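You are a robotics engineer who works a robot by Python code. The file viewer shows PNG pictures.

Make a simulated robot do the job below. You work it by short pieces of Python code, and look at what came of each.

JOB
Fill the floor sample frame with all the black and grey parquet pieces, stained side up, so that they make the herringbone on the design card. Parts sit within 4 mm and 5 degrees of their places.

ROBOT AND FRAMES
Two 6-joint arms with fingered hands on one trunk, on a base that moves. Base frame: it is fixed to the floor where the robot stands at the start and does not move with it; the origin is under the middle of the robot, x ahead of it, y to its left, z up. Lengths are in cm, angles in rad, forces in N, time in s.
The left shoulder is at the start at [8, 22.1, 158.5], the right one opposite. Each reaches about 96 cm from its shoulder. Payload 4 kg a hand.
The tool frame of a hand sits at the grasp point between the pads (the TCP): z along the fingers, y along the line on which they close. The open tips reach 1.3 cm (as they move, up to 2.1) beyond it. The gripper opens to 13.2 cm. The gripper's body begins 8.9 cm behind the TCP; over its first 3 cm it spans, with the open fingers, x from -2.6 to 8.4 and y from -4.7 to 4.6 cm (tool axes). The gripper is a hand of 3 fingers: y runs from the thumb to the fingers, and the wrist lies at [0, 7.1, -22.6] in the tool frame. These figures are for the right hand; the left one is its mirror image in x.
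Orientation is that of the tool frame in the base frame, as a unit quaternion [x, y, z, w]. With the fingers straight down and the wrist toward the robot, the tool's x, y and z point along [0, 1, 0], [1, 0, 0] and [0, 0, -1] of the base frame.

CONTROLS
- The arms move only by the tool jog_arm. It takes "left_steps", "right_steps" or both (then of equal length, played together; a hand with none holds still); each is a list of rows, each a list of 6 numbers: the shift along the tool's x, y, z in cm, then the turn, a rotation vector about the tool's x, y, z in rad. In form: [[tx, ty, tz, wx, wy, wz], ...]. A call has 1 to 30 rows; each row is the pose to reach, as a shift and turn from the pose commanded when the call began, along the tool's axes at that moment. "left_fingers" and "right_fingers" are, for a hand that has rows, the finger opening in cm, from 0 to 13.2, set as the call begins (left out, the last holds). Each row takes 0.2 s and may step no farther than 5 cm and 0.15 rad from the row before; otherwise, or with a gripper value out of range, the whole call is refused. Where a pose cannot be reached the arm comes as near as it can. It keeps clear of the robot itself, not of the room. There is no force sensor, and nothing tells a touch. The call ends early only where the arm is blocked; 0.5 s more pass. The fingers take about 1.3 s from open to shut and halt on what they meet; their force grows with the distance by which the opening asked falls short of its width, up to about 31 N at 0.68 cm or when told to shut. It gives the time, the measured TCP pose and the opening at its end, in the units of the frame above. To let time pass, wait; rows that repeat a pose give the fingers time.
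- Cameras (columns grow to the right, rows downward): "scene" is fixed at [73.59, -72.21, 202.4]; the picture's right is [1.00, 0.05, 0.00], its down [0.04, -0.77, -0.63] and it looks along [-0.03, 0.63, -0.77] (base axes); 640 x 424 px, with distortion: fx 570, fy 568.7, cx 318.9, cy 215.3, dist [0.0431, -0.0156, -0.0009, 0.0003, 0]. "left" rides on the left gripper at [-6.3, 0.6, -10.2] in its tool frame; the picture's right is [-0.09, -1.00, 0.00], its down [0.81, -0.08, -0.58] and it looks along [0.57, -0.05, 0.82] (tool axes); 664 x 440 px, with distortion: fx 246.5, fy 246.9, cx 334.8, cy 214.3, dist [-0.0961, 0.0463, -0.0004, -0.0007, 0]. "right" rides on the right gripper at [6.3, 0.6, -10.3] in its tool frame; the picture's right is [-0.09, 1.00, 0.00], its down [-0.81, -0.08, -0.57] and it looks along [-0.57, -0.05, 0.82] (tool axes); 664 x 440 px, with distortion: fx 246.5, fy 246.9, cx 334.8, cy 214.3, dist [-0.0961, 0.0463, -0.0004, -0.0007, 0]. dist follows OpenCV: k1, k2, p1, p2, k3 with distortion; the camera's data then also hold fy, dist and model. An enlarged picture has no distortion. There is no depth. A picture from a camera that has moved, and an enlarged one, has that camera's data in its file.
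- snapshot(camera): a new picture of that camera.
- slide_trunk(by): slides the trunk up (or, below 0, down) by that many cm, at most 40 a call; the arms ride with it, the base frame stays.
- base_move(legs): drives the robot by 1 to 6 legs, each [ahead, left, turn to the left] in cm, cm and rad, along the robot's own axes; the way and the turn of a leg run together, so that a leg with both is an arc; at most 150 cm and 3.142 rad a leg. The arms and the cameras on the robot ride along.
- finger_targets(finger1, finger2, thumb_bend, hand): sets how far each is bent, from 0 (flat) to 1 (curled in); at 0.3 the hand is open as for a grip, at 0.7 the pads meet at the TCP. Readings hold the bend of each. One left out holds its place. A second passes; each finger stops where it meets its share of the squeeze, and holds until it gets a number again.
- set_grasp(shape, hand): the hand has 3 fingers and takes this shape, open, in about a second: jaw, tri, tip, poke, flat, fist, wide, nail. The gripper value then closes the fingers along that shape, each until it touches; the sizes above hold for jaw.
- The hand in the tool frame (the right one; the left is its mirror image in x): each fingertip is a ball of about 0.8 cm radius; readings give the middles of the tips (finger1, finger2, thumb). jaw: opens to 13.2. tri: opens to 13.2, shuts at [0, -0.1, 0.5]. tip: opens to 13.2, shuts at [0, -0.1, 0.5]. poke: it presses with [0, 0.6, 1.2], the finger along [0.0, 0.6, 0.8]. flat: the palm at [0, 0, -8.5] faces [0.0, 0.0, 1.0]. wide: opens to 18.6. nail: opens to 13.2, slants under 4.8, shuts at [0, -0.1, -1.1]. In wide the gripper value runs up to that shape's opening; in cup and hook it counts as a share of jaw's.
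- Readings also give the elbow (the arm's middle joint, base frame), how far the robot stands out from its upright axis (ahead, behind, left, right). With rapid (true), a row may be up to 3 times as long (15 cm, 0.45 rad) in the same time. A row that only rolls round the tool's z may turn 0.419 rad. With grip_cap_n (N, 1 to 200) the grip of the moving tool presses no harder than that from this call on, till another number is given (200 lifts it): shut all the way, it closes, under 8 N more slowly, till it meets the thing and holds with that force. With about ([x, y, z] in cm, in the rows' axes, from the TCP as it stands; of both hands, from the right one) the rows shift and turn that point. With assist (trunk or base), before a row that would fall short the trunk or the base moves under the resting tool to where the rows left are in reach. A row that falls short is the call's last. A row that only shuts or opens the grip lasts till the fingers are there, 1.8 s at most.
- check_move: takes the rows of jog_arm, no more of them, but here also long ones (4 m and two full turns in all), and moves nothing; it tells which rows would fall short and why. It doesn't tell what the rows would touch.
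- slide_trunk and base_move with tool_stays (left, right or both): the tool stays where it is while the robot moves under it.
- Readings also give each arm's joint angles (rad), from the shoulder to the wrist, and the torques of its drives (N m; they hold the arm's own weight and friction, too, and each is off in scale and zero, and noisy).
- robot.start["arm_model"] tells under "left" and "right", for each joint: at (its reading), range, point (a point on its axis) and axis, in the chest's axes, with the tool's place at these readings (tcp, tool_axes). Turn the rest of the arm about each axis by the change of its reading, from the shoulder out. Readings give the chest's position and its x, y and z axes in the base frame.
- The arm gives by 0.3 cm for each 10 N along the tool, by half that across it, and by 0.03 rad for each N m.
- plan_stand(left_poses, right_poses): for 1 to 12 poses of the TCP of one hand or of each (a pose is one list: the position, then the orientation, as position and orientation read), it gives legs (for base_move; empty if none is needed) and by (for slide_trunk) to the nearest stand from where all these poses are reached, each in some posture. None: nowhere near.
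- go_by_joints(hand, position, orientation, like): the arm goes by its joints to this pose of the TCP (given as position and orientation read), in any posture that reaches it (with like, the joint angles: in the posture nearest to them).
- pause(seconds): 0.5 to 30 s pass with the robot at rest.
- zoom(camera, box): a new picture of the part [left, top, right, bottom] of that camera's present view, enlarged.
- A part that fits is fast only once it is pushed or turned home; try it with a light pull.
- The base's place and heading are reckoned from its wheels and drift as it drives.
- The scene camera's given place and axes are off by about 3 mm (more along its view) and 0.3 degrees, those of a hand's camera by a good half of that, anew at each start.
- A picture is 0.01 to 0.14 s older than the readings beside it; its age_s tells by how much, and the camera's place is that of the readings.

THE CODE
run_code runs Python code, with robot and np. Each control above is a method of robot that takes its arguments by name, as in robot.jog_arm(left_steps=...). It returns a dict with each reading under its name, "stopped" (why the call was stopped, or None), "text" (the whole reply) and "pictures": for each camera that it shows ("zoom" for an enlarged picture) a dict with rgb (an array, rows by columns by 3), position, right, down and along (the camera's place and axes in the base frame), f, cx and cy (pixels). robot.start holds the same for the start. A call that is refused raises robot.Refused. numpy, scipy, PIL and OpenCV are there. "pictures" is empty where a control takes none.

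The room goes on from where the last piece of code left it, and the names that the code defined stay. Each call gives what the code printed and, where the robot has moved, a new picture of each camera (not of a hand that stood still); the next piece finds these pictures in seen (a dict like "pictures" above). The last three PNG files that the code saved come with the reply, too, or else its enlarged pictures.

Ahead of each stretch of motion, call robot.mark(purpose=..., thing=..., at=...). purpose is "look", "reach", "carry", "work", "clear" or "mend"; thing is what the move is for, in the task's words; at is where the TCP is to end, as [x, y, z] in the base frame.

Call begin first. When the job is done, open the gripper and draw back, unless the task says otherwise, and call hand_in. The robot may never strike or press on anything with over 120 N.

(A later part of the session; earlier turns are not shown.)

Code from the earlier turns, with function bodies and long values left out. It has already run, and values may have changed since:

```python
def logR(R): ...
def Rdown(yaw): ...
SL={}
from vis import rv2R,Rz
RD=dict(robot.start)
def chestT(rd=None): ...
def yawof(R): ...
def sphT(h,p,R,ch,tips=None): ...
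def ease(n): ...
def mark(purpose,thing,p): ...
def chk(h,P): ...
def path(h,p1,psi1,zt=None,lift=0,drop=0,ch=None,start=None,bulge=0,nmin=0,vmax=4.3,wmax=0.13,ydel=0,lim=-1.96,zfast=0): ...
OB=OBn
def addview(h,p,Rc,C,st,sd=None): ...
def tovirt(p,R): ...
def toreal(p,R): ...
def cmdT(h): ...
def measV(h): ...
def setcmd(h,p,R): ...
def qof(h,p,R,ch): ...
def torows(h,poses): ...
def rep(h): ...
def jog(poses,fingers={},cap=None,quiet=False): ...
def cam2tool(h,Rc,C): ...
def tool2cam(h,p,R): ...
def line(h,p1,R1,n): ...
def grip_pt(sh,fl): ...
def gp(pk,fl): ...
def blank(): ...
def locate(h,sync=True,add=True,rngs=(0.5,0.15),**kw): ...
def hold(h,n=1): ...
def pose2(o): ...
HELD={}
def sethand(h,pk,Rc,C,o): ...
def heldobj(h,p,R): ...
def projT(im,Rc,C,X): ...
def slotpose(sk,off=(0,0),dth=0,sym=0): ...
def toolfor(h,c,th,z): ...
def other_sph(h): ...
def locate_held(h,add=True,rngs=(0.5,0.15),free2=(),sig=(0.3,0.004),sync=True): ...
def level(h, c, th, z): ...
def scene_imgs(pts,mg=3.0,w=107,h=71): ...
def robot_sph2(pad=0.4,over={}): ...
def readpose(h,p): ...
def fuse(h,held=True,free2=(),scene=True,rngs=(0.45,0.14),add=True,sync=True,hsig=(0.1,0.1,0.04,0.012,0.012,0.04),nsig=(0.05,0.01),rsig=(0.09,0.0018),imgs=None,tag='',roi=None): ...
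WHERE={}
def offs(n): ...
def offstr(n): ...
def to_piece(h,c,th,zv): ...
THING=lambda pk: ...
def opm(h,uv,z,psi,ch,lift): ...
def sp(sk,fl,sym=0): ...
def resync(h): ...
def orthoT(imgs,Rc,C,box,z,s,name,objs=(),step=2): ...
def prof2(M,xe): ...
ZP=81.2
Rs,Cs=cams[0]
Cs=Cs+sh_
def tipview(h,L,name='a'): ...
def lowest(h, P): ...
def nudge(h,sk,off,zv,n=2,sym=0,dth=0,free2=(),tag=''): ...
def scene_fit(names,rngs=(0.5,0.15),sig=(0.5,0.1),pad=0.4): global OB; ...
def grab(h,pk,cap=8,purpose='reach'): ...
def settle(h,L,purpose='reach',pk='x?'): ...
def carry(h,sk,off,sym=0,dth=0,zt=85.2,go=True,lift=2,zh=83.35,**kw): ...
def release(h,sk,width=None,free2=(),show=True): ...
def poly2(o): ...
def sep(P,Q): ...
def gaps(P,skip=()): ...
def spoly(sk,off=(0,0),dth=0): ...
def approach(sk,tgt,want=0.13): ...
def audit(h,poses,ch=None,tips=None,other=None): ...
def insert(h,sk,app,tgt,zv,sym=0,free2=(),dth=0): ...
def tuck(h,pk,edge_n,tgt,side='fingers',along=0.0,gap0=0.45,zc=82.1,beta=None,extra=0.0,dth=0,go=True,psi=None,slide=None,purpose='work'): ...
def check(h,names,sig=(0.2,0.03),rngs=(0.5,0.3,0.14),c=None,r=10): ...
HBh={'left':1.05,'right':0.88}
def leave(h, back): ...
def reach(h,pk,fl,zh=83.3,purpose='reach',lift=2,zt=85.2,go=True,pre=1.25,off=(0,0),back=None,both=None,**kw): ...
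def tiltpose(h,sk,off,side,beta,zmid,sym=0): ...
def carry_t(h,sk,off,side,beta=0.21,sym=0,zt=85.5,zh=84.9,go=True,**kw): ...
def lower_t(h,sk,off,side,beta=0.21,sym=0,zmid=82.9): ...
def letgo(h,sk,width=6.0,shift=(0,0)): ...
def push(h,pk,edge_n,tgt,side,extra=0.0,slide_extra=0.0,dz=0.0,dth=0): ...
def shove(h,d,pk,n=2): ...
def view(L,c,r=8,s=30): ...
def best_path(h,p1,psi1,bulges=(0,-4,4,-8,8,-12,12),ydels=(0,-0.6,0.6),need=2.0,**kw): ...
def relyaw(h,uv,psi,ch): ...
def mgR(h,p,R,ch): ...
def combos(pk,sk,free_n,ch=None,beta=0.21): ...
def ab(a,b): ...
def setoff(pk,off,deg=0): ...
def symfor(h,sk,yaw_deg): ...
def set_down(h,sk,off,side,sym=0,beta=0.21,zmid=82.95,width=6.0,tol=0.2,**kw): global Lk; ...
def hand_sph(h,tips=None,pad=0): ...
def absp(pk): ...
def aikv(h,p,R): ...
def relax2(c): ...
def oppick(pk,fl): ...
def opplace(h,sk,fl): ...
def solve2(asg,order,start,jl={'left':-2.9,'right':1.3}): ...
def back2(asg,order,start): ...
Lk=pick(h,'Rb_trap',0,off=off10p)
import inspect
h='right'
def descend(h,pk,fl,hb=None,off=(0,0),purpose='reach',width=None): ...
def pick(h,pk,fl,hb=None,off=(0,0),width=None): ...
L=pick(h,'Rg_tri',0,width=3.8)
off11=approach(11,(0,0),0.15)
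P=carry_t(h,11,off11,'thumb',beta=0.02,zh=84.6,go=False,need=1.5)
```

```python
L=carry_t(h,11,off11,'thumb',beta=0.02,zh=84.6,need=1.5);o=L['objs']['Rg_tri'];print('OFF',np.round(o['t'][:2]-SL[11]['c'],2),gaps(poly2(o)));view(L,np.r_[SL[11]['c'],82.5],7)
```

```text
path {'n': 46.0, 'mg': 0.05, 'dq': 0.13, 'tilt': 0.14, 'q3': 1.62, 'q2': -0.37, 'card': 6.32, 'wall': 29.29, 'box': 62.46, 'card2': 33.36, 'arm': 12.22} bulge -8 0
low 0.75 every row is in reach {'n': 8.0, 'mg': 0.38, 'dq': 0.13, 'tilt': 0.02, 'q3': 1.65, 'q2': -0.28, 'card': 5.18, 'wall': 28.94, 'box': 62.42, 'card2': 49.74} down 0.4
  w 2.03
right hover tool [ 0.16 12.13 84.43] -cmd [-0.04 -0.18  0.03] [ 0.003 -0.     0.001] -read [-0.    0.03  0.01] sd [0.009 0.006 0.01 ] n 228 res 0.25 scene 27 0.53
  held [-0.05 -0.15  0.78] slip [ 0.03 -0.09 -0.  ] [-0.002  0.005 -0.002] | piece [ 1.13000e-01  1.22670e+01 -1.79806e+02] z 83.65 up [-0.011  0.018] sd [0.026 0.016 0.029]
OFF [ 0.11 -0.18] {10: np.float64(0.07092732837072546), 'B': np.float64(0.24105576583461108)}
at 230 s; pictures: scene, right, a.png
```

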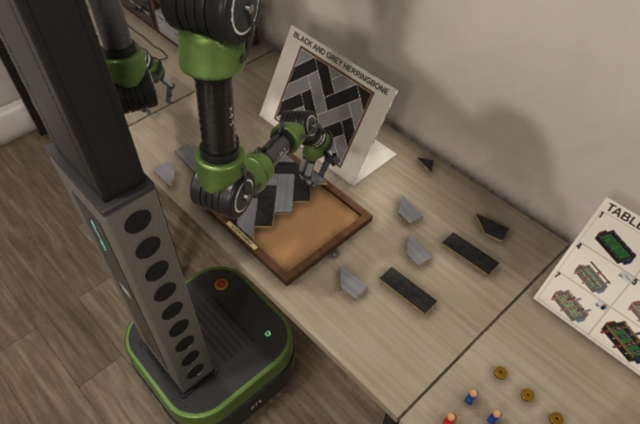

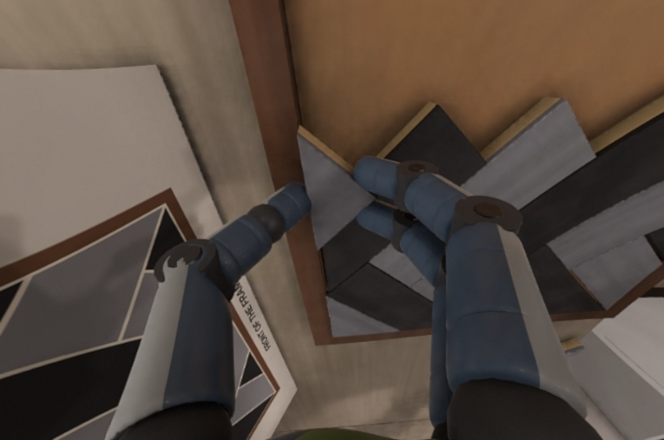

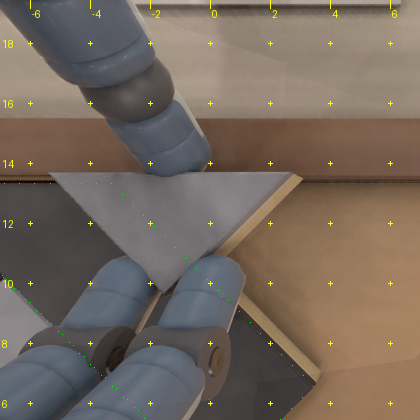

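```python
L=lower_t(h,11,off11,'thumb',beta=0.02,zmid=83.48);o=L['objs']['Rg_tri'];print(gaps(poly2(o)));view(L,np.r_[SL[11]['c'],82.5],7)
```

```text
right down tool [ 0.13 12.15 83.27] -cmd [-0.04 -0.08 -0.01] [0.002 0.    0.002] -read [ 0.04 -0.1  -0.03] sd [0.009 0.005 0.009] n 218 res 0.23 scene 26 1.05
  held [-0.03 -0.07  0.75] slip [ 0.02  0.07 -0.03] [0.003 0.003 0.006] | piece [9.80000e-02 1.22080e+01 1.79783e+02] z 82.52 up [-0.013  0.015] sd [0.026 0.016 0.028]
  OFF [ 0.1  -0.24] w 2.09
{10: np.float64(0.034302737504704695), 'B': np.float64(0.297971587871654)}
at 231 s; pictures: scene, right, a.png
```

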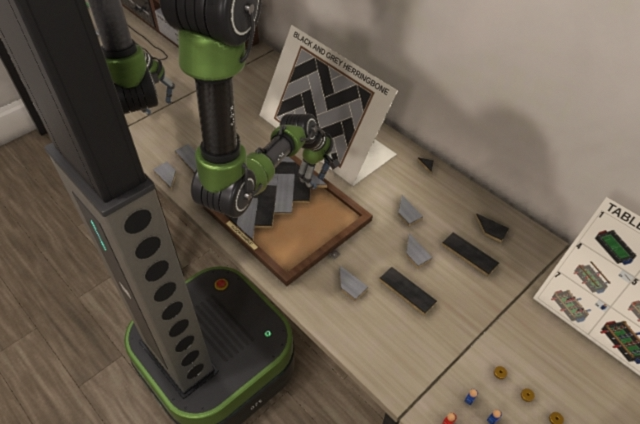

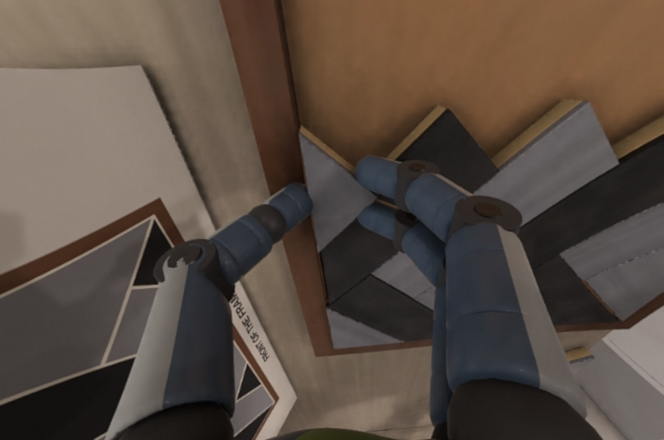

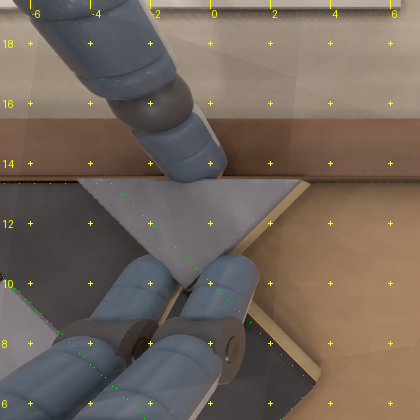

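```python
L=letgo(h,11,3.1);view(L,np.r_[SL[11]['c'],82.5],7);print(offs('Rg_tri'))
```

```text
right let go tool [ 0.14 12.15 83.28] -cmd [0.01 0.01 0.01] [0.001 0.    0.   ] -read [ 0.04 -0.1  -0.03] sd [0.009 0.005 0.009] n 205 res 0.26 scene 13 0.14
   Rg_tri 11 moved [-0.035  0.038] -1.43 sd [0.218 0.206] OFF [ 0.06 -0.2  -1.65] n 17 13
  edge residuals [-0.003 -0.001  0.002] {10: -0.0, 'B': 0.18}
[ 0.06261979 -0.19914712 -1.65094914]
at 232 s; pictures: scene, right, a.png
```

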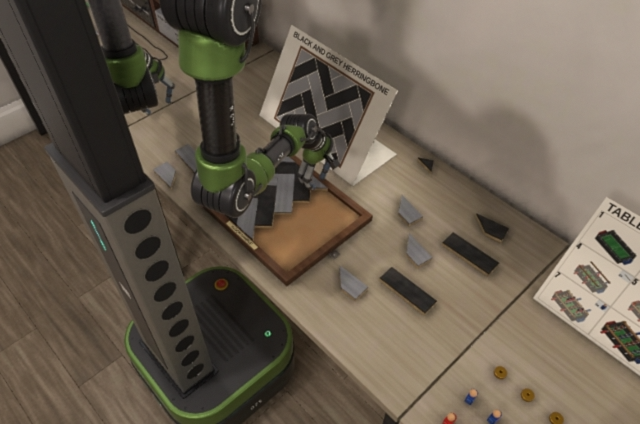

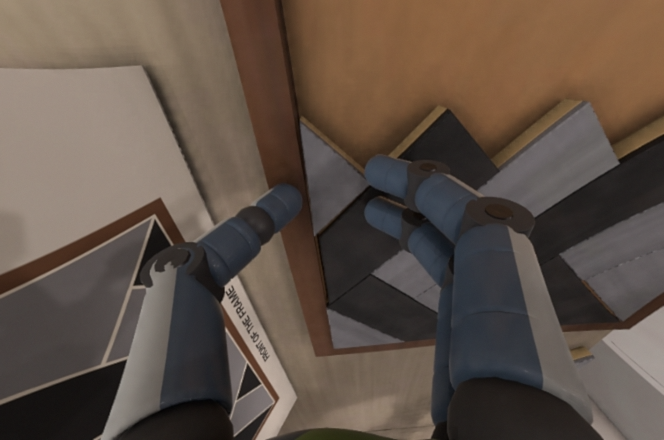

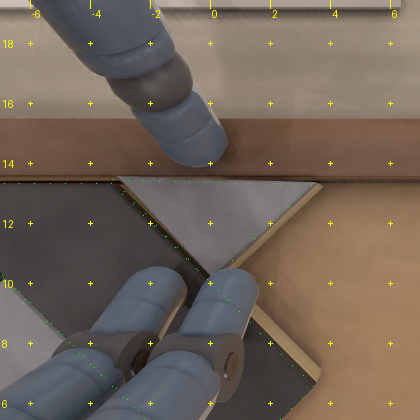

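```python
for fl in (0,1):
    P,wd=reach(h,'Rg_st3',fl,go=False);print(fl,len(P),wd)
    uv,ps=sp(12,fl);side='fingers' if fl else 'thumb';R=Rdown(ps)@rv2R([0.21 if fl else -0.21,0,0])
    for z in (84.7,82.7):
        for d in (0,-1.2):
            p=np.r_[uv+np.array([0.7,-0.7])*d,z];print('  ',z,d,audit(h,[(p,R)]),np.round(sphT(h,p,R,chestT(),None)[1],2))
for fl in (0,1):
    uv,ps=sp(13,fl);side='fingers' if np.cos(ps+np.pi/4)>0 else 'thumb';R=Rdown(ps)@rv2R([0.21 if side=='fingers' else -0.21,0,0])
    for z in (84.7,82.7):
        p=np.r_[uv,z];print(13,side,z,audit(h,[(p,R)]),np.round(sphT(h,p,R,chestT(),None)[1],2))
```

```text
path {'n': 50.0, 'mg': 0.05, 'dq': 0.16, 'tilt': 0.14, 'q3': 1.62, 'q2': -0.38, 'card': 5.66, 'wall': 29.32, 'box': 62.29, 'card2': 30.57, 'arm': 12.69} bulge 0 0
low 0.85 every row is in reach
0 50 5.97
   84.7 0 {'n': 1.0, 'mg': 0.19, 'dq': 0.0, 'tilt': 0.21, 'q3': 1.58, 'q2': -0.15, 'card': 8.13, 'wall': 30.38, 'box': 64.42, 'card2': 52.17} [-0.26 -0.15  1.58 -0.24 -1.82 -0.56]
   84.7 -1.2 {'n': 1.0, 'mg': 0.18, 'dq': 0.0, 'tilt': 0.21, 'q3': 1.56, 'q2': -0.13, 'card': 7.41, 'wall': 29.54, 'box': 63.47, 'card2': 52.9} [-0.28 -0.13  1.56 -0.24 -1.83 -0.54]
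   82.7 0 {'n': 1.0, 'mg': 0.24, 'dq': 0.0, 'tilt': 0.21, 'q3': 1.51, 'q2': -0.14, 'card': 7.13, 'wall': 30.38, 'box': 64.42, 'card2': 52.17} [-0.26 -0.14  1.51 -0.24 -1.76 -0.55]
   82.7 -1.2 {'n': 1.0, 'mg': 0.24, 'dq': 0.0, 'tilt': 0.21, 'q3': 1.48, 'q2': -0.11, 'card': 6.4, 'wall': 29.54, 'box': 63.47, 'card2': 52.9} [-0.28 -0.11  1.48 -0.23 -1.77 -0.53]
path {'n': 28.0, 'mg': 0.16, 'dq': 0.12, 'tilt': 0.01, 'q3': 1.55, 'q2': -0.3, 'card': 5.66, 'wall': 29.32, 'box': 62.41, 'card2': 29.42, 'arm': 19.31} bulge 4 0
low 0.85 every row is in reach
1 28 5.97
   84.7 0 {'n': 1.0, 'mg': 0.78, 'dq': 0.0, 'tilt': 0.21, 'q3': 1.68, 'q2': -0.38, 'card': 8.82, 'wall': 32.41, 'box': 66.77, 'card2': 46.31} [ 0.05 -0.38  1.68  0.88 -0.85  1.84]
   84.7 -1.2 {'n': 1.0, 'mg': 0.79, 'dq': 0.0, 'tilt': 0.21, 'q3': 1.67, 'q2': -0.36, 'card': 8.1, 'wall': 31.57, 'box': 65.85, 'card2': 46.87} [ 0.01 -0.36  1.67  0.87 -0.83  1.88]
   82.7 0 {'n': 1.0, 'mg': 0.8, 'dq': 0.0, 'tilt': 0.21, 'q3': 1.61, 'q2': -0.36, 'card': 7.84, 'wall': 32.4, 'box': 66.77, 'card2': 46.32} [ 0.05 -0.36  1.61  0.92 -0.82  1.78]
   82.7 -1.2 {'n': 1.0, 'mg': 0.82, 'dq': 0.0, 'tilt': 0.21, 'q3': 1.59, 'q2': -0.34, 'card': 7.1, 'wall': 31.56, 'box': 65.84, 'card2': 46.88} [ 0.01 -0.34  1.59  0.91 -0.79  1.82]
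13 thumb 84.7 {'n': 1.0, 'mg': 0.22, 'dq': 0.0, 'tilt': 0.21, 'q3': 1.68, 'q2': -0.27, 'card': 11.53, 'wall': 34.3, 'box': 67.93, 'card2': 50.0} [-0.19 -0.27  1.68 -0.27 -1.79 -0.63]
13 thumb 82.7 {'n': 1.0, 'mg': 0.27, 'dq': 0.0, 'tilt': 0.21, 'q3': 1.61, 'q2': -0.25, 'card': 10.69, 'wall': 34.29, 'box': 67.92, 'card2': 50.0} [-0.19 -0.25  1.61 -0.26 -1.73 -0.61]
13 fingers 84.7 {'n': 1.0, 'mg': 0.69, 'dq': 0.0, 'tilt': 0.21, 'q3': 1.74, 'q2': -0.46, 'card': 12.22, 'wall': 36.32, 'box': 70.17, 'card2': 44.95} [ 0.22 -0.46  1.74  0.93 -0.96  1.68]
13 fingers 82.7 {'n': 1.0, 'mg': 0.71, 'dq': 0.0, 'tilt': 0.21, 'q3': 1.66, 'q2': -0.44, 'card': 11.27, 'wall': 36.31, 'box': 70.16, 'card2': 44.95} [ 0.22 -0.44  1.66  0.97 -0.93  1.63]
at 232 s; pictures: scene
```

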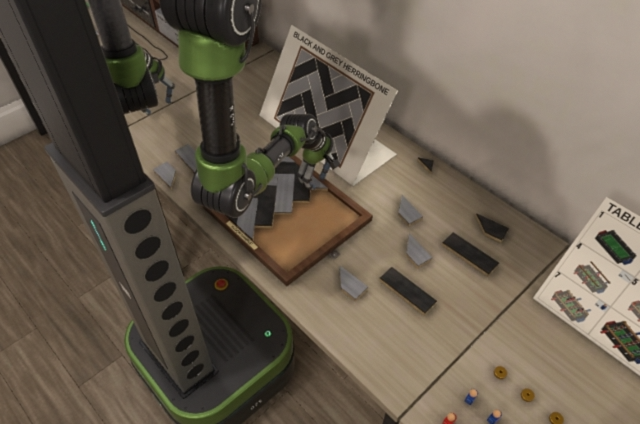

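```python
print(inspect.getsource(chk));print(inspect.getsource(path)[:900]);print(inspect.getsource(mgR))
def tp(sk,fl,z,d=0,side='fingers',n=(0.707,-0.707)):
    uv,ps=sp(sk,fl);return np.r_[uv+np.array(n)*d,z],Rdown(ps)@rv2R([0.21 if side=='fingers' else -0.21,0,0])
P,wd=reach(h,'Rg_st3',1,go=False)
uv,ps=gp('Rg_st3',1)
Q=P[3::4]+[P[-1],(np.r_[uv,80.85],Rdown(ps)),(np.r_[uv,85.5],Rdown(ps))]
P2=path(h,tp(12,1,84.7)[0],tp(12,1,0)[1] is None or sp(12,1)[1],start=Q[-1],zt=85.5,lift=1,drop=1)
Q+=P2[3::4]+[tp(12,1,84.7),tp(12,1,82.7),tp(12,1,82.7,-1.2),tp(12,1,85)]
uv,ps=gp('Rb_rect2',0);Q+=[(np.r_[uv,85],Rdown(ps)),(np.r_[uv,80.85],Rdown(ps)),(np.r_[uv,85.5],Rdown(ps)),tp(13,1,85.5),tp(13,1,84.7),tp(13,1,82.7),tp(13,1,82.7,-1.2)]
print(len(Q),[round(np.degrees(yawof(R))) for p,R in Q]);print(robot.check_move(right_steps=torows(h,Q))['text'][:600])
```

```text
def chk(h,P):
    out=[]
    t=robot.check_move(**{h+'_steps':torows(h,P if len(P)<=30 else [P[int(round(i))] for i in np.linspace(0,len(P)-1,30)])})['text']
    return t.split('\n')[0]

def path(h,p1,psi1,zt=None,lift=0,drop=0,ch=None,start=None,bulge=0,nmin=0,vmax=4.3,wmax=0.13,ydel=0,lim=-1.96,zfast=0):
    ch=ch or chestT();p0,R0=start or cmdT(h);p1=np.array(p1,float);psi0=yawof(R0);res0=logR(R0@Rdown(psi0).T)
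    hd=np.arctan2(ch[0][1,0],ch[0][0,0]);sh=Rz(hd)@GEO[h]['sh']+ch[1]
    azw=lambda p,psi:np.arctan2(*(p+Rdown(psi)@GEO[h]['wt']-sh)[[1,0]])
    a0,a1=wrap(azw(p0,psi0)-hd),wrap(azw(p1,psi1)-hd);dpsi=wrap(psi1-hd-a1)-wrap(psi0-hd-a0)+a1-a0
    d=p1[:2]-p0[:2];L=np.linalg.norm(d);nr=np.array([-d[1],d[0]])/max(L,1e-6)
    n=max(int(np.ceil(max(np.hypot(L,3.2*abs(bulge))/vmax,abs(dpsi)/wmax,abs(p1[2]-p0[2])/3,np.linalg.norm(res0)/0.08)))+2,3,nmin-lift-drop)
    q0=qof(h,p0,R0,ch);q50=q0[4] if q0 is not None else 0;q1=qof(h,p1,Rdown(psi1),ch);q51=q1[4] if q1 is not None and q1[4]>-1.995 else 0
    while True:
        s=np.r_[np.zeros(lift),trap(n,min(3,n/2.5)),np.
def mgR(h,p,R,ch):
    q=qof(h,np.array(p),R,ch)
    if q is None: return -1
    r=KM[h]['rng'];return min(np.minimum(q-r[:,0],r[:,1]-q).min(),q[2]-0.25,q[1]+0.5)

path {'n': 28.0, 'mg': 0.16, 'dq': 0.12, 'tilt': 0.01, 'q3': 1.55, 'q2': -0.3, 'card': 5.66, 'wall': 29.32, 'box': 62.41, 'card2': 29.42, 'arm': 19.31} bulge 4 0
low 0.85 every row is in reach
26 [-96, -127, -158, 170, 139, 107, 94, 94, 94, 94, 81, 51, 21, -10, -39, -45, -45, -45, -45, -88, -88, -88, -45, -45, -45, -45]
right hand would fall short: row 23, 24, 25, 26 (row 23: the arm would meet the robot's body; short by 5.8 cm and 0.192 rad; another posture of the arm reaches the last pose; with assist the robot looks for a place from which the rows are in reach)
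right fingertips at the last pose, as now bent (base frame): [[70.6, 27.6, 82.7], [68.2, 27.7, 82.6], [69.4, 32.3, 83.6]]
at 232 s; pictures: scene
```

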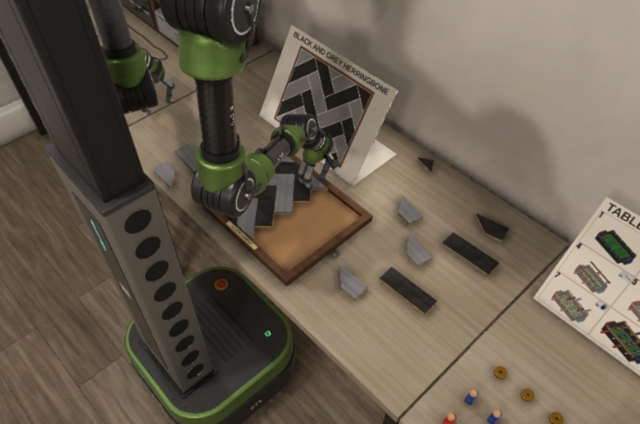

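```python
L=reach(h,'Rg_st3',1);scene_fit(['Rg_tri','Rb_trap'],(0.5,0.3,0.14),(0.25,0.04));print(offs('Rg_tri'),offs('Rb_trap'))
L=pick(h,'Rg_st3',1);view(L,OB['Rg_st3']['t'],8)
orthoT(scene_imgs(np.array([0,10,82.]),10),Rs,Cs,(-10,8,2,16),ZP+1.26,40,'b',[OB[n] for n in WHERE],2)
```

```text
path {'n': 28.0, 'mg': 0.16, 'dq': 0.12, 'tilt': 0.01, 'q3': 1.55, 'q2': -0.3, 'card': 5.66, 'wall': 29.32, 'box': 62.41, 'card2': 29.42, 'arm': 19.31} bulge 4 0
low 0.85 every row is in reach
right over piece tool [30.45 -3.85 83.42] -cmd [-0.1   0.14  0.12] [-0.002 -0.001 -0.001] -read [-0.1   0.16 -0.09] sd [0.012 0.005 0.017] n 160 res 0.32 scene 0 
not seen
[ 0.06261979 -0.19914712 -1.65094914] [ 0.1469992  -0.22590239 -0.13164086]
right at piece tool [30.52 -4.05 80.79] -cmd [-0.03 -0.06 -0.09] [-0.002 -0.001  0.001] -read [-0.11  0.01 -0.03] sd [0.011 0.005 0.014] n 152 res 0.31 scene 0 
  off grip [ 0.03 -0.06  0.09] tilt [ 0.002 -0.001 -0.001]
right gripped tool [30.54 -4.02 80.83] -cmd [0.02 0.03 0.03] [-0.    -0.001 -0.   ] -read [-0.1   0.01 -0.  ] sd [0.022 0.025 0.034] n 132 res 0.16 scene 31 0.19
  held [0.58 0.24 0.78] slip [ 0.02 -0.09  0.  ] [0.002 0.001 0.003] | piece [  29.945   -3.817 -176.654] z 80.05 up [-0.     0.002] sd [0.019 0.026 0.037]
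  w 4.36 [[1.18, 3.0, 0.49], [-1.18, 2.96, 0.51], [0.09, -3.03, 0.41]] tip out [0.66 0.63 0.64] tip height [0.86 0.85 0.77]
at 241 s; pictures: scene, right, a.png, b.png
```

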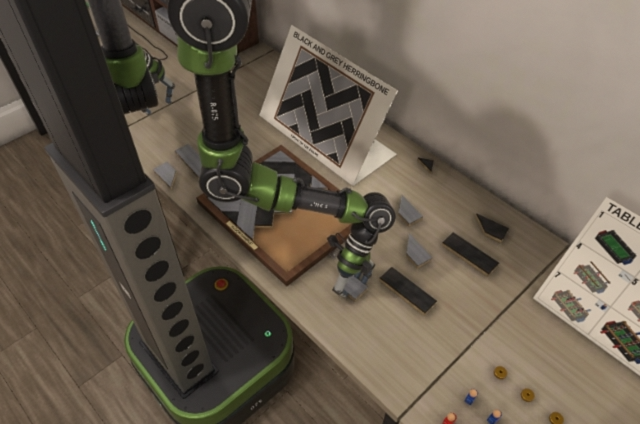

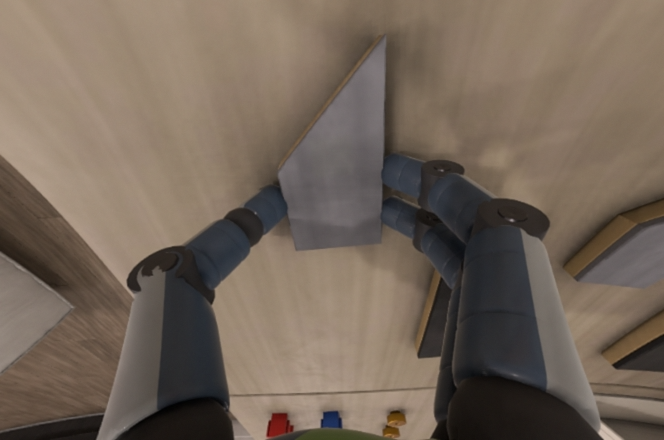

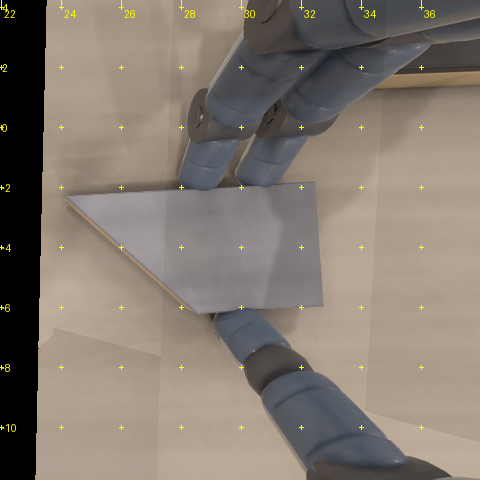

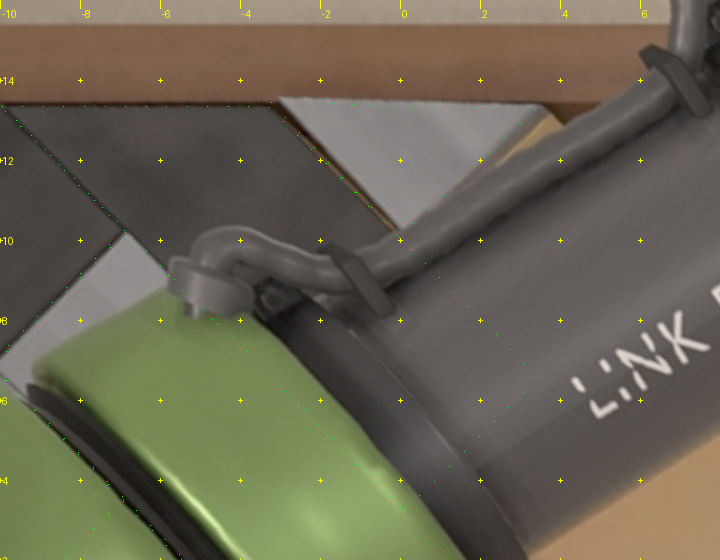

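```python
setoff('Rg_tri',(0.22,-0.05),-1.6)
off12=ab(0.45,0.08);print(off12,gaps(spoly(12,off12)))
L=carry_t(h,12,off12,'fingers',need=1.5)
L=fuse(h,free2=['Rg_tri'],nsig=(0.2,0.03),rngs=(0.4,0.25,0.14),tag='hover2');view(L,np.r_[SL[12]['c'],82.5],8);print(gaps(spoly(12,off12)))
```

```text
(0.3747665940288702, -0.26162950903902255) {10: np.float64(0.21924662147174168), 11: np.float64(0.2530364976568631), 'B': np.float64(0.3351793102573115)}
path {'n': 24.0, 'mg': 0.05, 'dq': 0.17, 'tilt': 0.14, 'q3': 1.48, 'q2': -0.33, 'card': 8.72, 'wall': 31.05, 'box': 66.64, 'card2': 29.45, 'arm': 17.99} bulge 0 0
low 0.56 every row is in reach {'n': 8.0, 'mg': 0.49, 'dq': 0.14, 'tilt': 0.21, 'q3': 1.69, 'q2': -0.38, 'card': 8.87, 'wall': 32.11, 'box': 67.32, 'card2': 39.92} down 0.79
  w 4.37
right hover tool [ 4.49 10.31 84.79] -cmd [ 0.05 -0.01  0.09] [ 0.001  0.004 -0.   ] -read [0.05 0.01 0.04] sd [0.015 0.007 0.012] n 300 res 0.21 scene 24 0.92
  held [0.58 0.23 0.8 ] slip [-0.   -0.01  0.02] [ 0.005 -0.009 -0.   ] | piece [ 4.935 10.677 45.091] z 83.96 up [ 0.16  -0.145] sd [0.02  0.015 0.033]
right hover2 tool [ 4.49 10.31 84.79] -cmd [ 0. -0.  0.] [ 0. -0.  0.] -read [0.05 0.01 0.04] sd [0.015 0.007 0.012] n 301 res 0.21 scene 24 0.65
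  held [0.58 0.23 0.8 ] slip [-0.   -0.    0.01] [ 0.003 -0.004  0.001] | piece [ 4.932 10.677 45.11 ] z 83.96 up [ 0.165 -0.145] sd [0.021 0.015 0.033]
   Rg_tri 11 moved [0. 0.] 0.00 sd [0.2 0.2] OFF [ 0.22 -0.05 -1.6 ] n 0 0
{10: np.float64(0.21924662147174168), 11: np.float64(0.2530364976568631), 'B': np.float64(0.3351793102573115)}
at 246 s; pictures: scene, right, a.png
```

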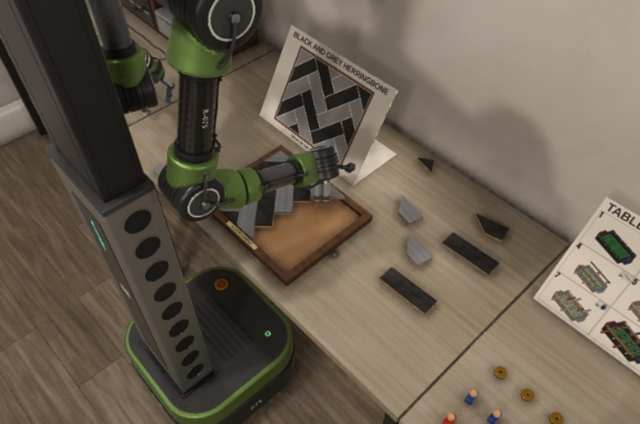

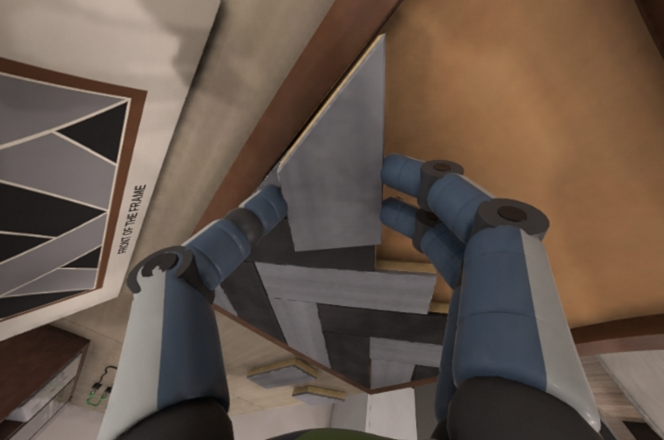

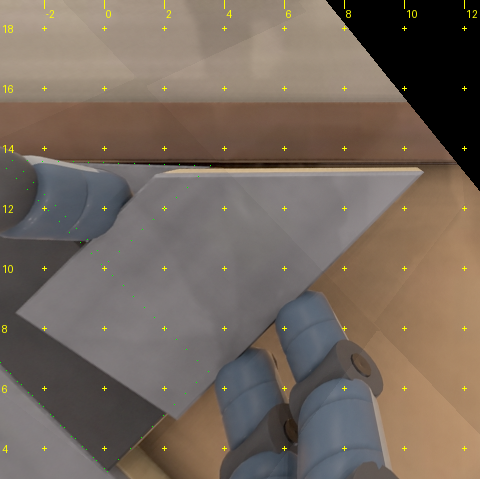

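```python
def finish_down(h,sk,off,side,sym=0,beta=0.21,zmid=82.95,width=6.0,tol=0.2):
    global Lk
    pk=HELD[h]['pk'];Lk=lower_t(h,sk,off,side,beta=beta,sym=sym,zmid=zmid);e=Lk['objs'][pk]['t'][:2]-SL[sk]['c'];g=gaps(poly2(Lk['objs'][pk]));print('  gaps',{k:round(float(v),2) for k,v in g.items()})
    if np.abs(e-off).max()<tol and min(g.values())>-0.04: Lk=letgo(h,sk,width);view(Lk,OB[pk]['t'],9);print(offs(pk),absp(pk));return True
    blank();return False
print(finish_down(h,12,np.array(off12),'fingers'))
```

```text
right down tool [ 4.48 10.33 82.83] -cmd [0.03 0.03 0.08] [0.001 0.004 0.   ] -read [0.04 0.05 0.06] sd [0.016 0.006 0.013] n 301 res 0.22 scene 22 0.24
  held [0.58 0.23 0.8 ] slip [-0. -0. -0.] [0.001 0.    0.   ] | piece [ 4.921 10.702 45.13 ] z 81.99 up [ 0.165 -0.146] sd [0.021 0.015 0.032]
  OFF [ 0.4  -0.23] w 4.37
  gaps {10: 0.26, 11: 0.31, 'B': 0.26}
right let go tool [ 4.54 10.33 82.78] -cmd [ 0.07 -0.   -0.04] [ 0.    -0.    -0.001] -read [0.04 0.04 0.05] sd [0.015 0.007 0.013] n 333 res 0.35 scene 15 0.23
   Rg_st3 12 moved [ 0.14  -0.128] 1.42 sd [0.017 0.011] OFF [ 0.54 -0.36  1.46] n 86 15
  edge residuals [-0.004  0.004  0.053] {10: 0.2, 11: 0.41, 'B': 0.3}
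[ 0.53510145 -0.36284384  1.46259585] (np.float64(0.6349432039102338), np.float64(0.1218045231985002))
True
at 248 s; pictures: scene, right, a.png
```

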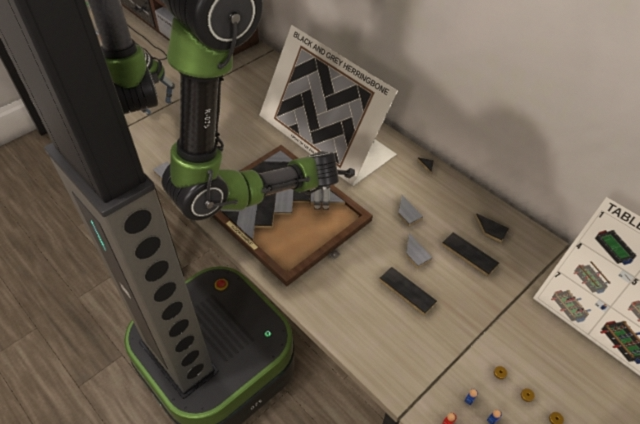

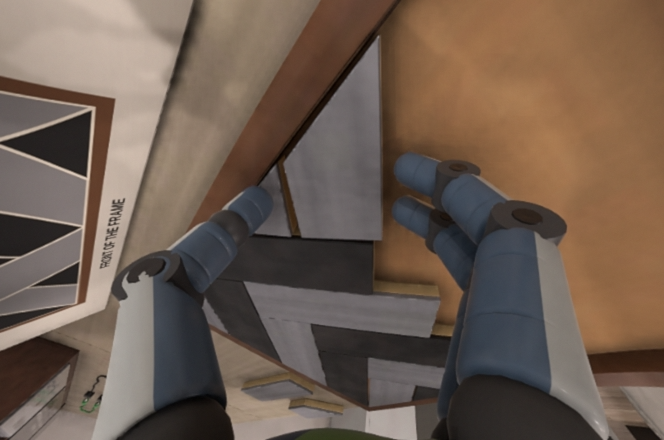

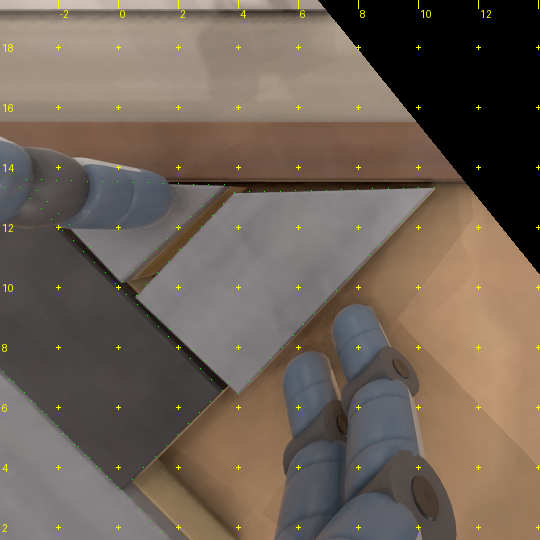

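```python
push(h,'Rg_st3',-45,ab(-0.08,-0.02),'fingers',extra=0.04);setoff('Rg_tri',(0,0.03),0);L=check(h,['Rg_st3','Rg_tri','Rb_trap']);print(offs('Rg_st3'),absp('Rg_st3'))
```

```text
push from gap 0.64 by [-0.69  0.49] tip z 82.07
right check tool [ 3.5  11.26 82.73] -cmd [ 0.09 -0.   -0.06] [-0.001 -0.001  0.   ] -read [0.03 0.   0.01] sd [0.02  0.007 0.015] n 243 res 0.25 scene 33 0.20
   Rg_st3 12 moved [ 0.03 -0.03] -0.06 sd [0.142 0.142] OFF [-0.04  0.01 -0.06] n 29 15
   Rg_tri 11 moved [0. 0.] 0.00 sd [0.2 0.2] OFF [0.   0.03 0.  ] n 0 0
   Rb_trap 10 moved [-0.006  0.006] 0.06 sd [0.142 0.142] OFF [ 0.14 -0.22 -0.07] n 18 18
   gaps 12 {10: 0.12, 11: 0.06, 'B': 0.06}
   gaps 11 {10: 0.15, 12: 0.06, 'B': 0.04}
   gaps 10 {1: 0.37, 2: 0.02, 9: 0.03, 11: 0.15, 12: 0.12, 'B': 0.28}
[-0.04101785  0.01261216 -0.05565977] (np.float64(-0.037922140523100084), np.float64(-0.02008585536954761))
at 249 s; pictures: scene, right, chk.png
```

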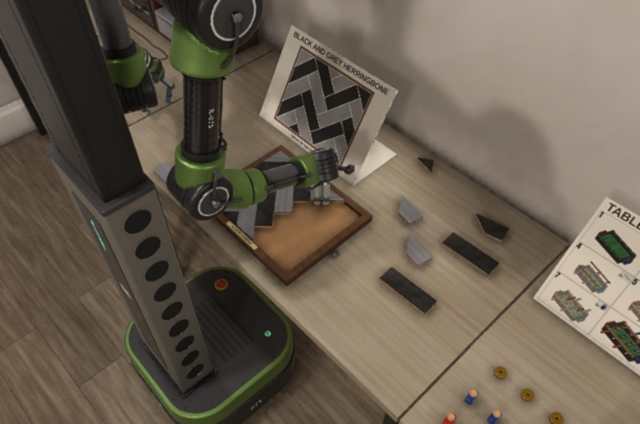

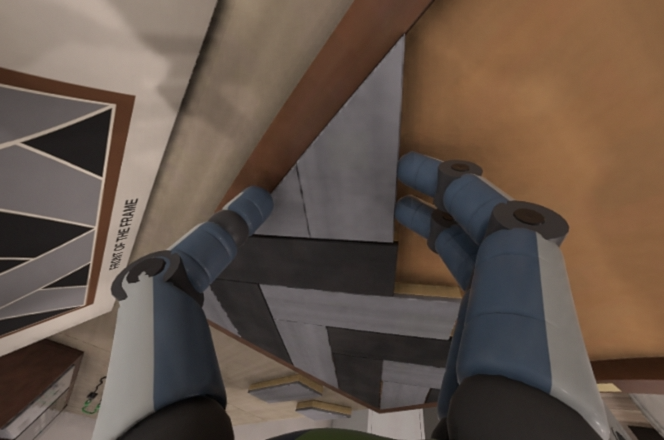

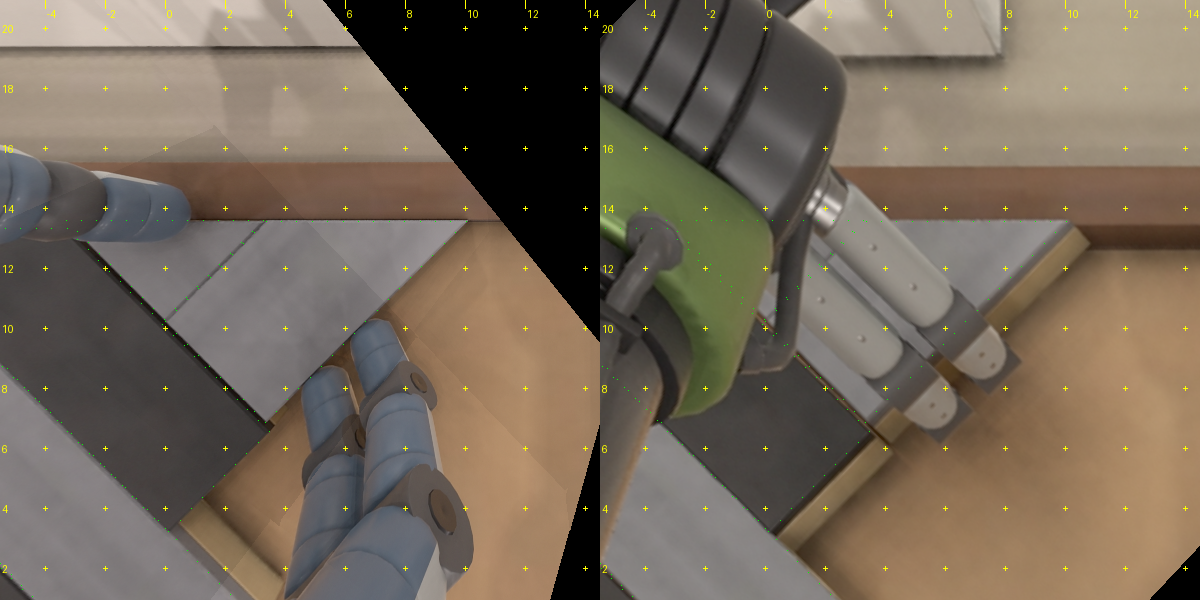

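```python
L=reach(h,'Rb_rect2',1,back=(0.25,-0.25))
L=pick(h,'Rb_rect2',1);view(L,OB['Rb_rect2']['t'],9)
```

```text
path {'n': 22.0, 'mg': 0.06, 'dq': 0.18, 'tilt': 0.16, 'q3': 1.12, 'q2': -0.34, 'card': 7.77, 'wall': 29.73, 'box': 66.38, 'card2': 16.45, 'arm': 20.78} bulge 0 0
low 0.63 every row is in reach
right over piece tool [40.35  5.28 83.55] -cmd [-0.28  0.01  0.25] [ 0.004 -0.002 -0.004] -read [-0.07  0.09 -0.01] sd [0.008 0.005 0.01 ] n 219 res 0.24 scene 0 
right at piece tool [40.57  5.11 80.91] -cmd [-0.06 -0.15  0.03] [-0.003 -0.005  0.004] -read [-0.18  0.08  0.05] sd [0.007 0.004 0.009] n 206 res 0.29 scene 0 
  off grip [ 0.07 -0.15 -0.03] tilt [ 0.004 -0.005 -0.004]
right gripped tool [40.61  5.13 80.87] -cmd [ 0.04  0.02 -0.03] [ 0.    -0.001 -0.001] -read [-0.18  0.1   0.03] sd [0.011 0.017 0.027] n 191 res 0.24 scene 99 0.23
  held [-0.03 -0.02  0.87] slip [ 0.03 -0.17 -0.02] [0.004 0.001 0.003] | piece [  40.655    5.111 -178.016] z 80.01 up [0.    0.004] sd [0.011 0.018 0.028]
  w 4.36 [[1.19, 2.99, 0.52], [-1.28, 3.01, 0.59], [-0.05, -2.94, 0.43]] tip out [0.64 0.68 0.56] tip height [0.92 0.87 0.84]
at 257 s; pictures: scene, right, a.png
```

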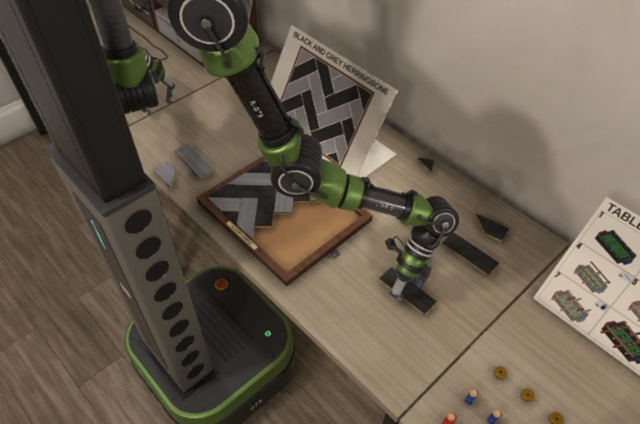

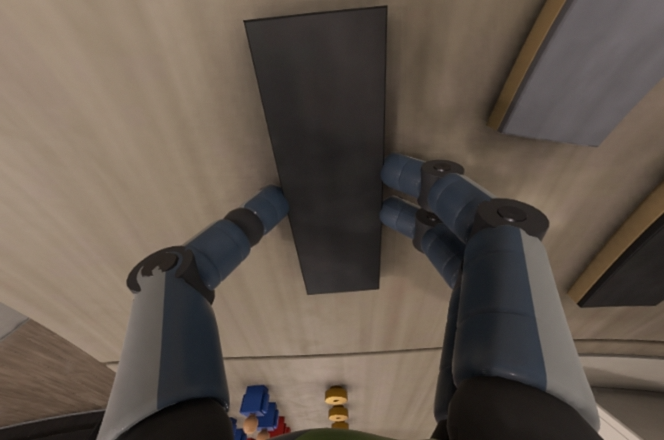

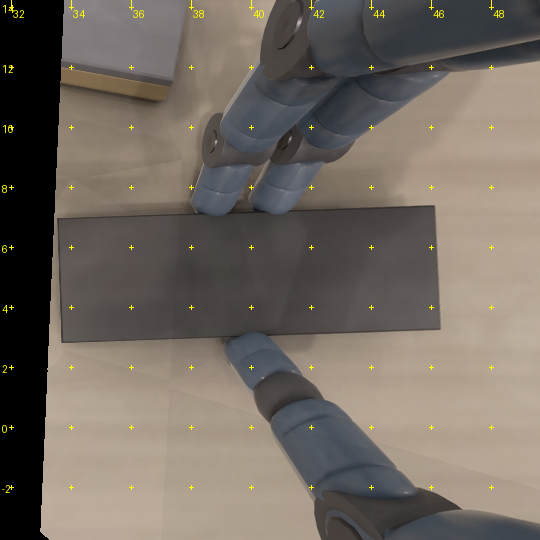

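```python
off13=np.array(ab(0.55,0.14));print(gaps(spoly(13,off13)));sy=symfor(h,13,135)
ok=set_down(h,13,off13,'thumb',sym=sy,need=1.5);print(ok,absp('Rb_rect2') if ok else None)
```

```text
{9: np.float64(0.23547176116508783), 10: np.float64(0.3710361490641767), 12: np.float64(0.6623177885144353), 'B': np.float64(0.38003212399969755)}
path {'n': 13.0, 'mg': 0.03, 'dq': 0.16, 'tilt': 0.0, 'q3': 1.05, 'q2': -0.18, 'card': 9.74, 'wall': 30.36, 'box': 64.45, 'card2': 16.53, 'arm': 21.61}
low 0.48 every row is in reach {'n': 8.0, 'mg': 0.12, 'dq': 0.14, 'tilt': 0.21, 'q3': 1.51, 'q2': -0.28, 'card': 10.01, 'wall': 30.61, 'box': 68.57, 'card2': 28.11} down 0.28
  w 4.35
right hover tool [ 7.24  6.26 84.93] -cmd [-0.13 -0.1   0.23] [ 0.002  0.005 -0.001] -read [-0.15 -0.01  0.06] sd [0.012 0.016 0.011] n 429 res 0.36 scene 89 0.12
  held [-0.02 -0.05  0.88] slip [ 0.02 -0.04  0.02] [ 0.006  0.024 -0.002] | piece [   7.155    6.361 -134.571] z 84.05 up [ 0.169 -0.122] sd [0.013 0.016 0.016]
right down tool [ 7.51  6.38 82.61] -cmd [ 0.15 -0.01 -0.14] [-0.004 -0.002  0.001] -read [-0.05 -0.04  0.03] sd [0.018 0.026 0.017] n 416 res 0.40 scene 58 0.38
  held [ 0.09 -0.04  0.86] slip [ 0.1   0.01 -0.03] [-0.002 -0.024  0.002] | piece [   7.354    6.415 -134.983] z 81.76 up [ 0.147 -0.135] sd [0.02  0.026 0.023]
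  OFF [ 0.57 -0.37] w 4.36
  gaps {9: 0.23, 10: 0.53, 12: 0.82, 'B': 0.49}
right let go tool [ 7.44  6.42 82.69] -cmd [-0.07  0.04  0.08] [-0.001 -0.001 -0.   ] -read [-0.08  0.01 -0.01] sd [0.015 0.02  0.014] n 447 res 0.36 scene 74 0.72
   Rb_rect2 13 moved [0.051 0.088] -0.12 sd [0.012 0.012] OFF [ 0.62 -0.28 -0.16] n 127 74
  edge residuals [-0.033 -0.003  0.004] {9: 0.33, 10: 0.44, 12: 0.75, 'B': 0.38}
True (np.float64(0.6371080729318815), np.float64(0.23478649980660976))
at 264 s; pictures: scene, right, a.png
```

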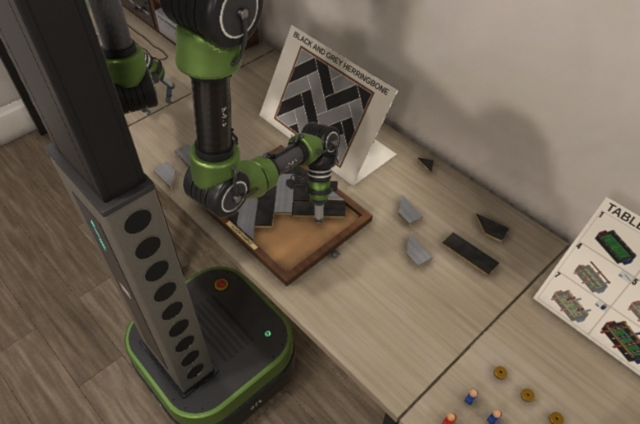

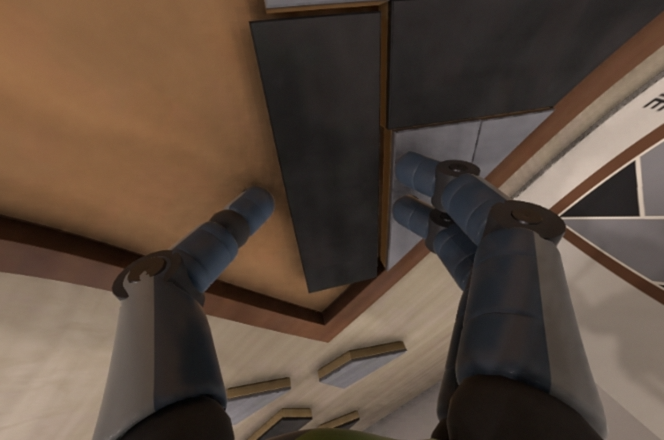

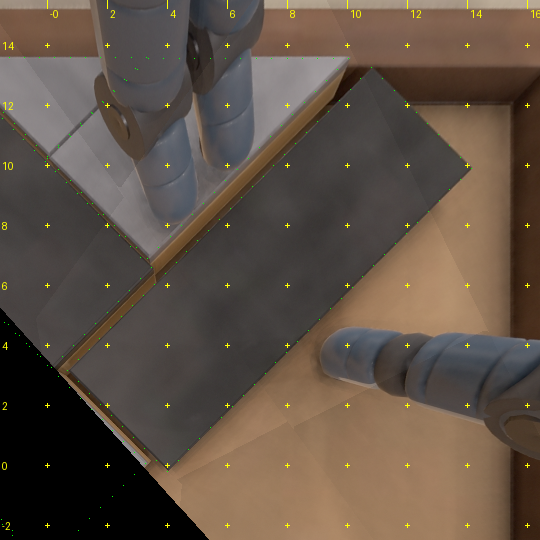

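```python
push(h,'Rb_rect2',-45,ab(-0.10,-0.05),'thumb',extra=0.2);setoff('Rb_trap',ab(-0.05,-0.05),0);L=check(h,['Rb_rect2','Rb_trap','Rg_st3']);print([absp(n) for n in ['Rb_rect2','Rb_trap','Rg_st3']])
```

```text
push from gap 0.51 by [-0.91  0.5 ] tip z 81.91
right check tool [ 6.36  7.28 82.77] -cmd [ 0.19 -0.01  0.08] [-0.002 -0.002  0.001] -read [-0.12  0.05 -0.01] sd [0.022 0.021 0.016] n 380 res 0.24 scene 79 0.66
   Rb_rect2 13 moved [ 0.367 -0.044] -0.00 sd [0.014 0.013] OFF [ 0.26 -0.01 -0.  ] n 107 79
   Rb_trap 10 moved [ 0.    -0.175] 0.12 sd [0.2   0.027] OFF [-0.07 -0.18  0.12] n 23 0
   Rg_st3 12 moved [-0.     0.051] 0.11 sd [0.2  0.04] OFF [-0.04  0.06  0.05] n 16 0
   gaps 13 {9: 0.27, 10: 0.19, 12: 0.34, 'B': 0.1}
   gaps 10 {1: 0.2, 2: -0.12, 9: -0.09, 11: 0.27, 12: 0.26, 13: 0.19, 'B': 0.25}
   gaps 12 {10: 0.26, 11: 0.03, 13: 0.34, 'B': 0.0}
[(np.float64(0.19048883181627327), np.float64(0.1785571955164724)), (np.float64(0.07404724437777711), np.float64(-0.17345709726870667)), (np.float64(-0.07402160124524822), np.float64(0.015925177489639775))]
at 265 s; pictures: scene, right, chk.png
```

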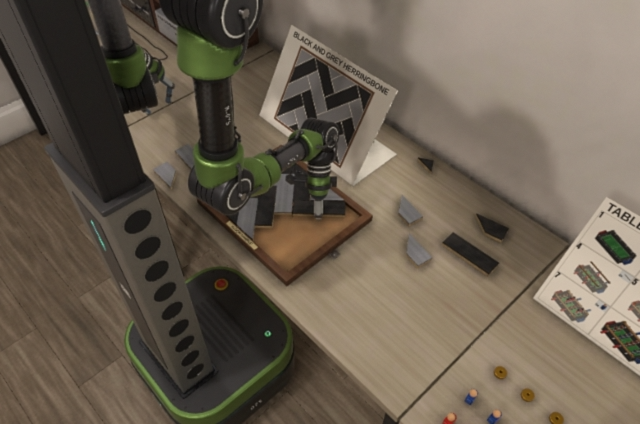

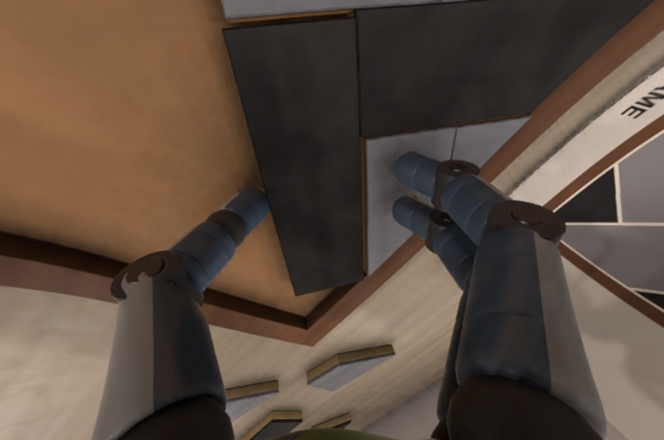

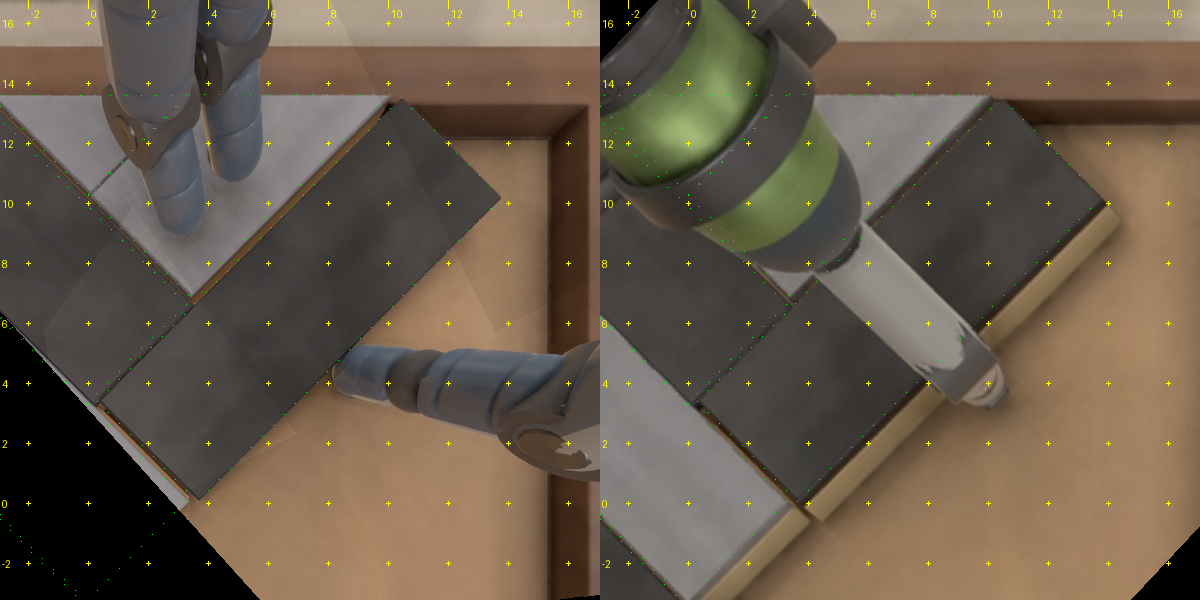

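```python
print(RD['right_fingertips'],RD['right_bend'],RD['right_grip_width']);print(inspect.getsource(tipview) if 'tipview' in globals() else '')
pr_,Rr_=toreal(L['p'],L['R']);X=np.array(RD[h+'_fingertips'])@Rr_.T+pr_;print(np.round(X,2),(X[2,0]-X[2,1])/np.sqrt(2)-(0.19+2.36))
orthoT(scene_imgs(np.array([11,12,82.]),5),Rs,Cs,(7,15,9,15),ZP+1.26,90,'b',[OB[n] for n in WHERE],1)
orthoT(L['imgs'],L['Rc'],L['C'],(7,15,9,15),ZP+1.26,90,'a',[OB[n] for n in WHERE],1)
```

```text
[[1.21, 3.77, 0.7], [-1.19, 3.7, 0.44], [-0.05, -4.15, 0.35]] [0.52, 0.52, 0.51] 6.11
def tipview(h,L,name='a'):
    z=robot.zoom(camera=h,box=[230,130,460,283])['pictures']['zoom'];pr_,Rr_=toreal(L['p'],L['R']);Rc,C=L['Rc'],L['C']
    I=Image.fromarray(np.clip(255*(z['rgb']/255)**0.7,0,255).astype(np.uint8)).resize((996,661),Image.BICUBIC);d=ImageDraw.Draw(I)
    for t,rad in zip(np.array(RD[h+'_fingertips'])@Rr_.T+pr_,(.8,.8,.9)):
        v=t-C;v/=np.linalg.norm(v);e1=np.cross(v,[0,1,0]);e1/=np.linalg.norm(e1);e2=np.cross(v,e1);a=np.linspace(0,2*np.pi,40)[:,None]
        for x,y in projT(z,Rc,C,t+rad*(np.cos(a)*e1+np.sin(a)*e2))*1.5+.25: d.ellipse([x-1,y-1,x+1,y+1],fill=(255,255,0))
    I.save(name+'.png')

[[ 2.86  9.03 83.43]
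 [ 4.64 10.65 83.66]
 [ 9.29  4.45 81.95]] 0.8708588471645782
at 265 s; pictures: b.png, a.png
```

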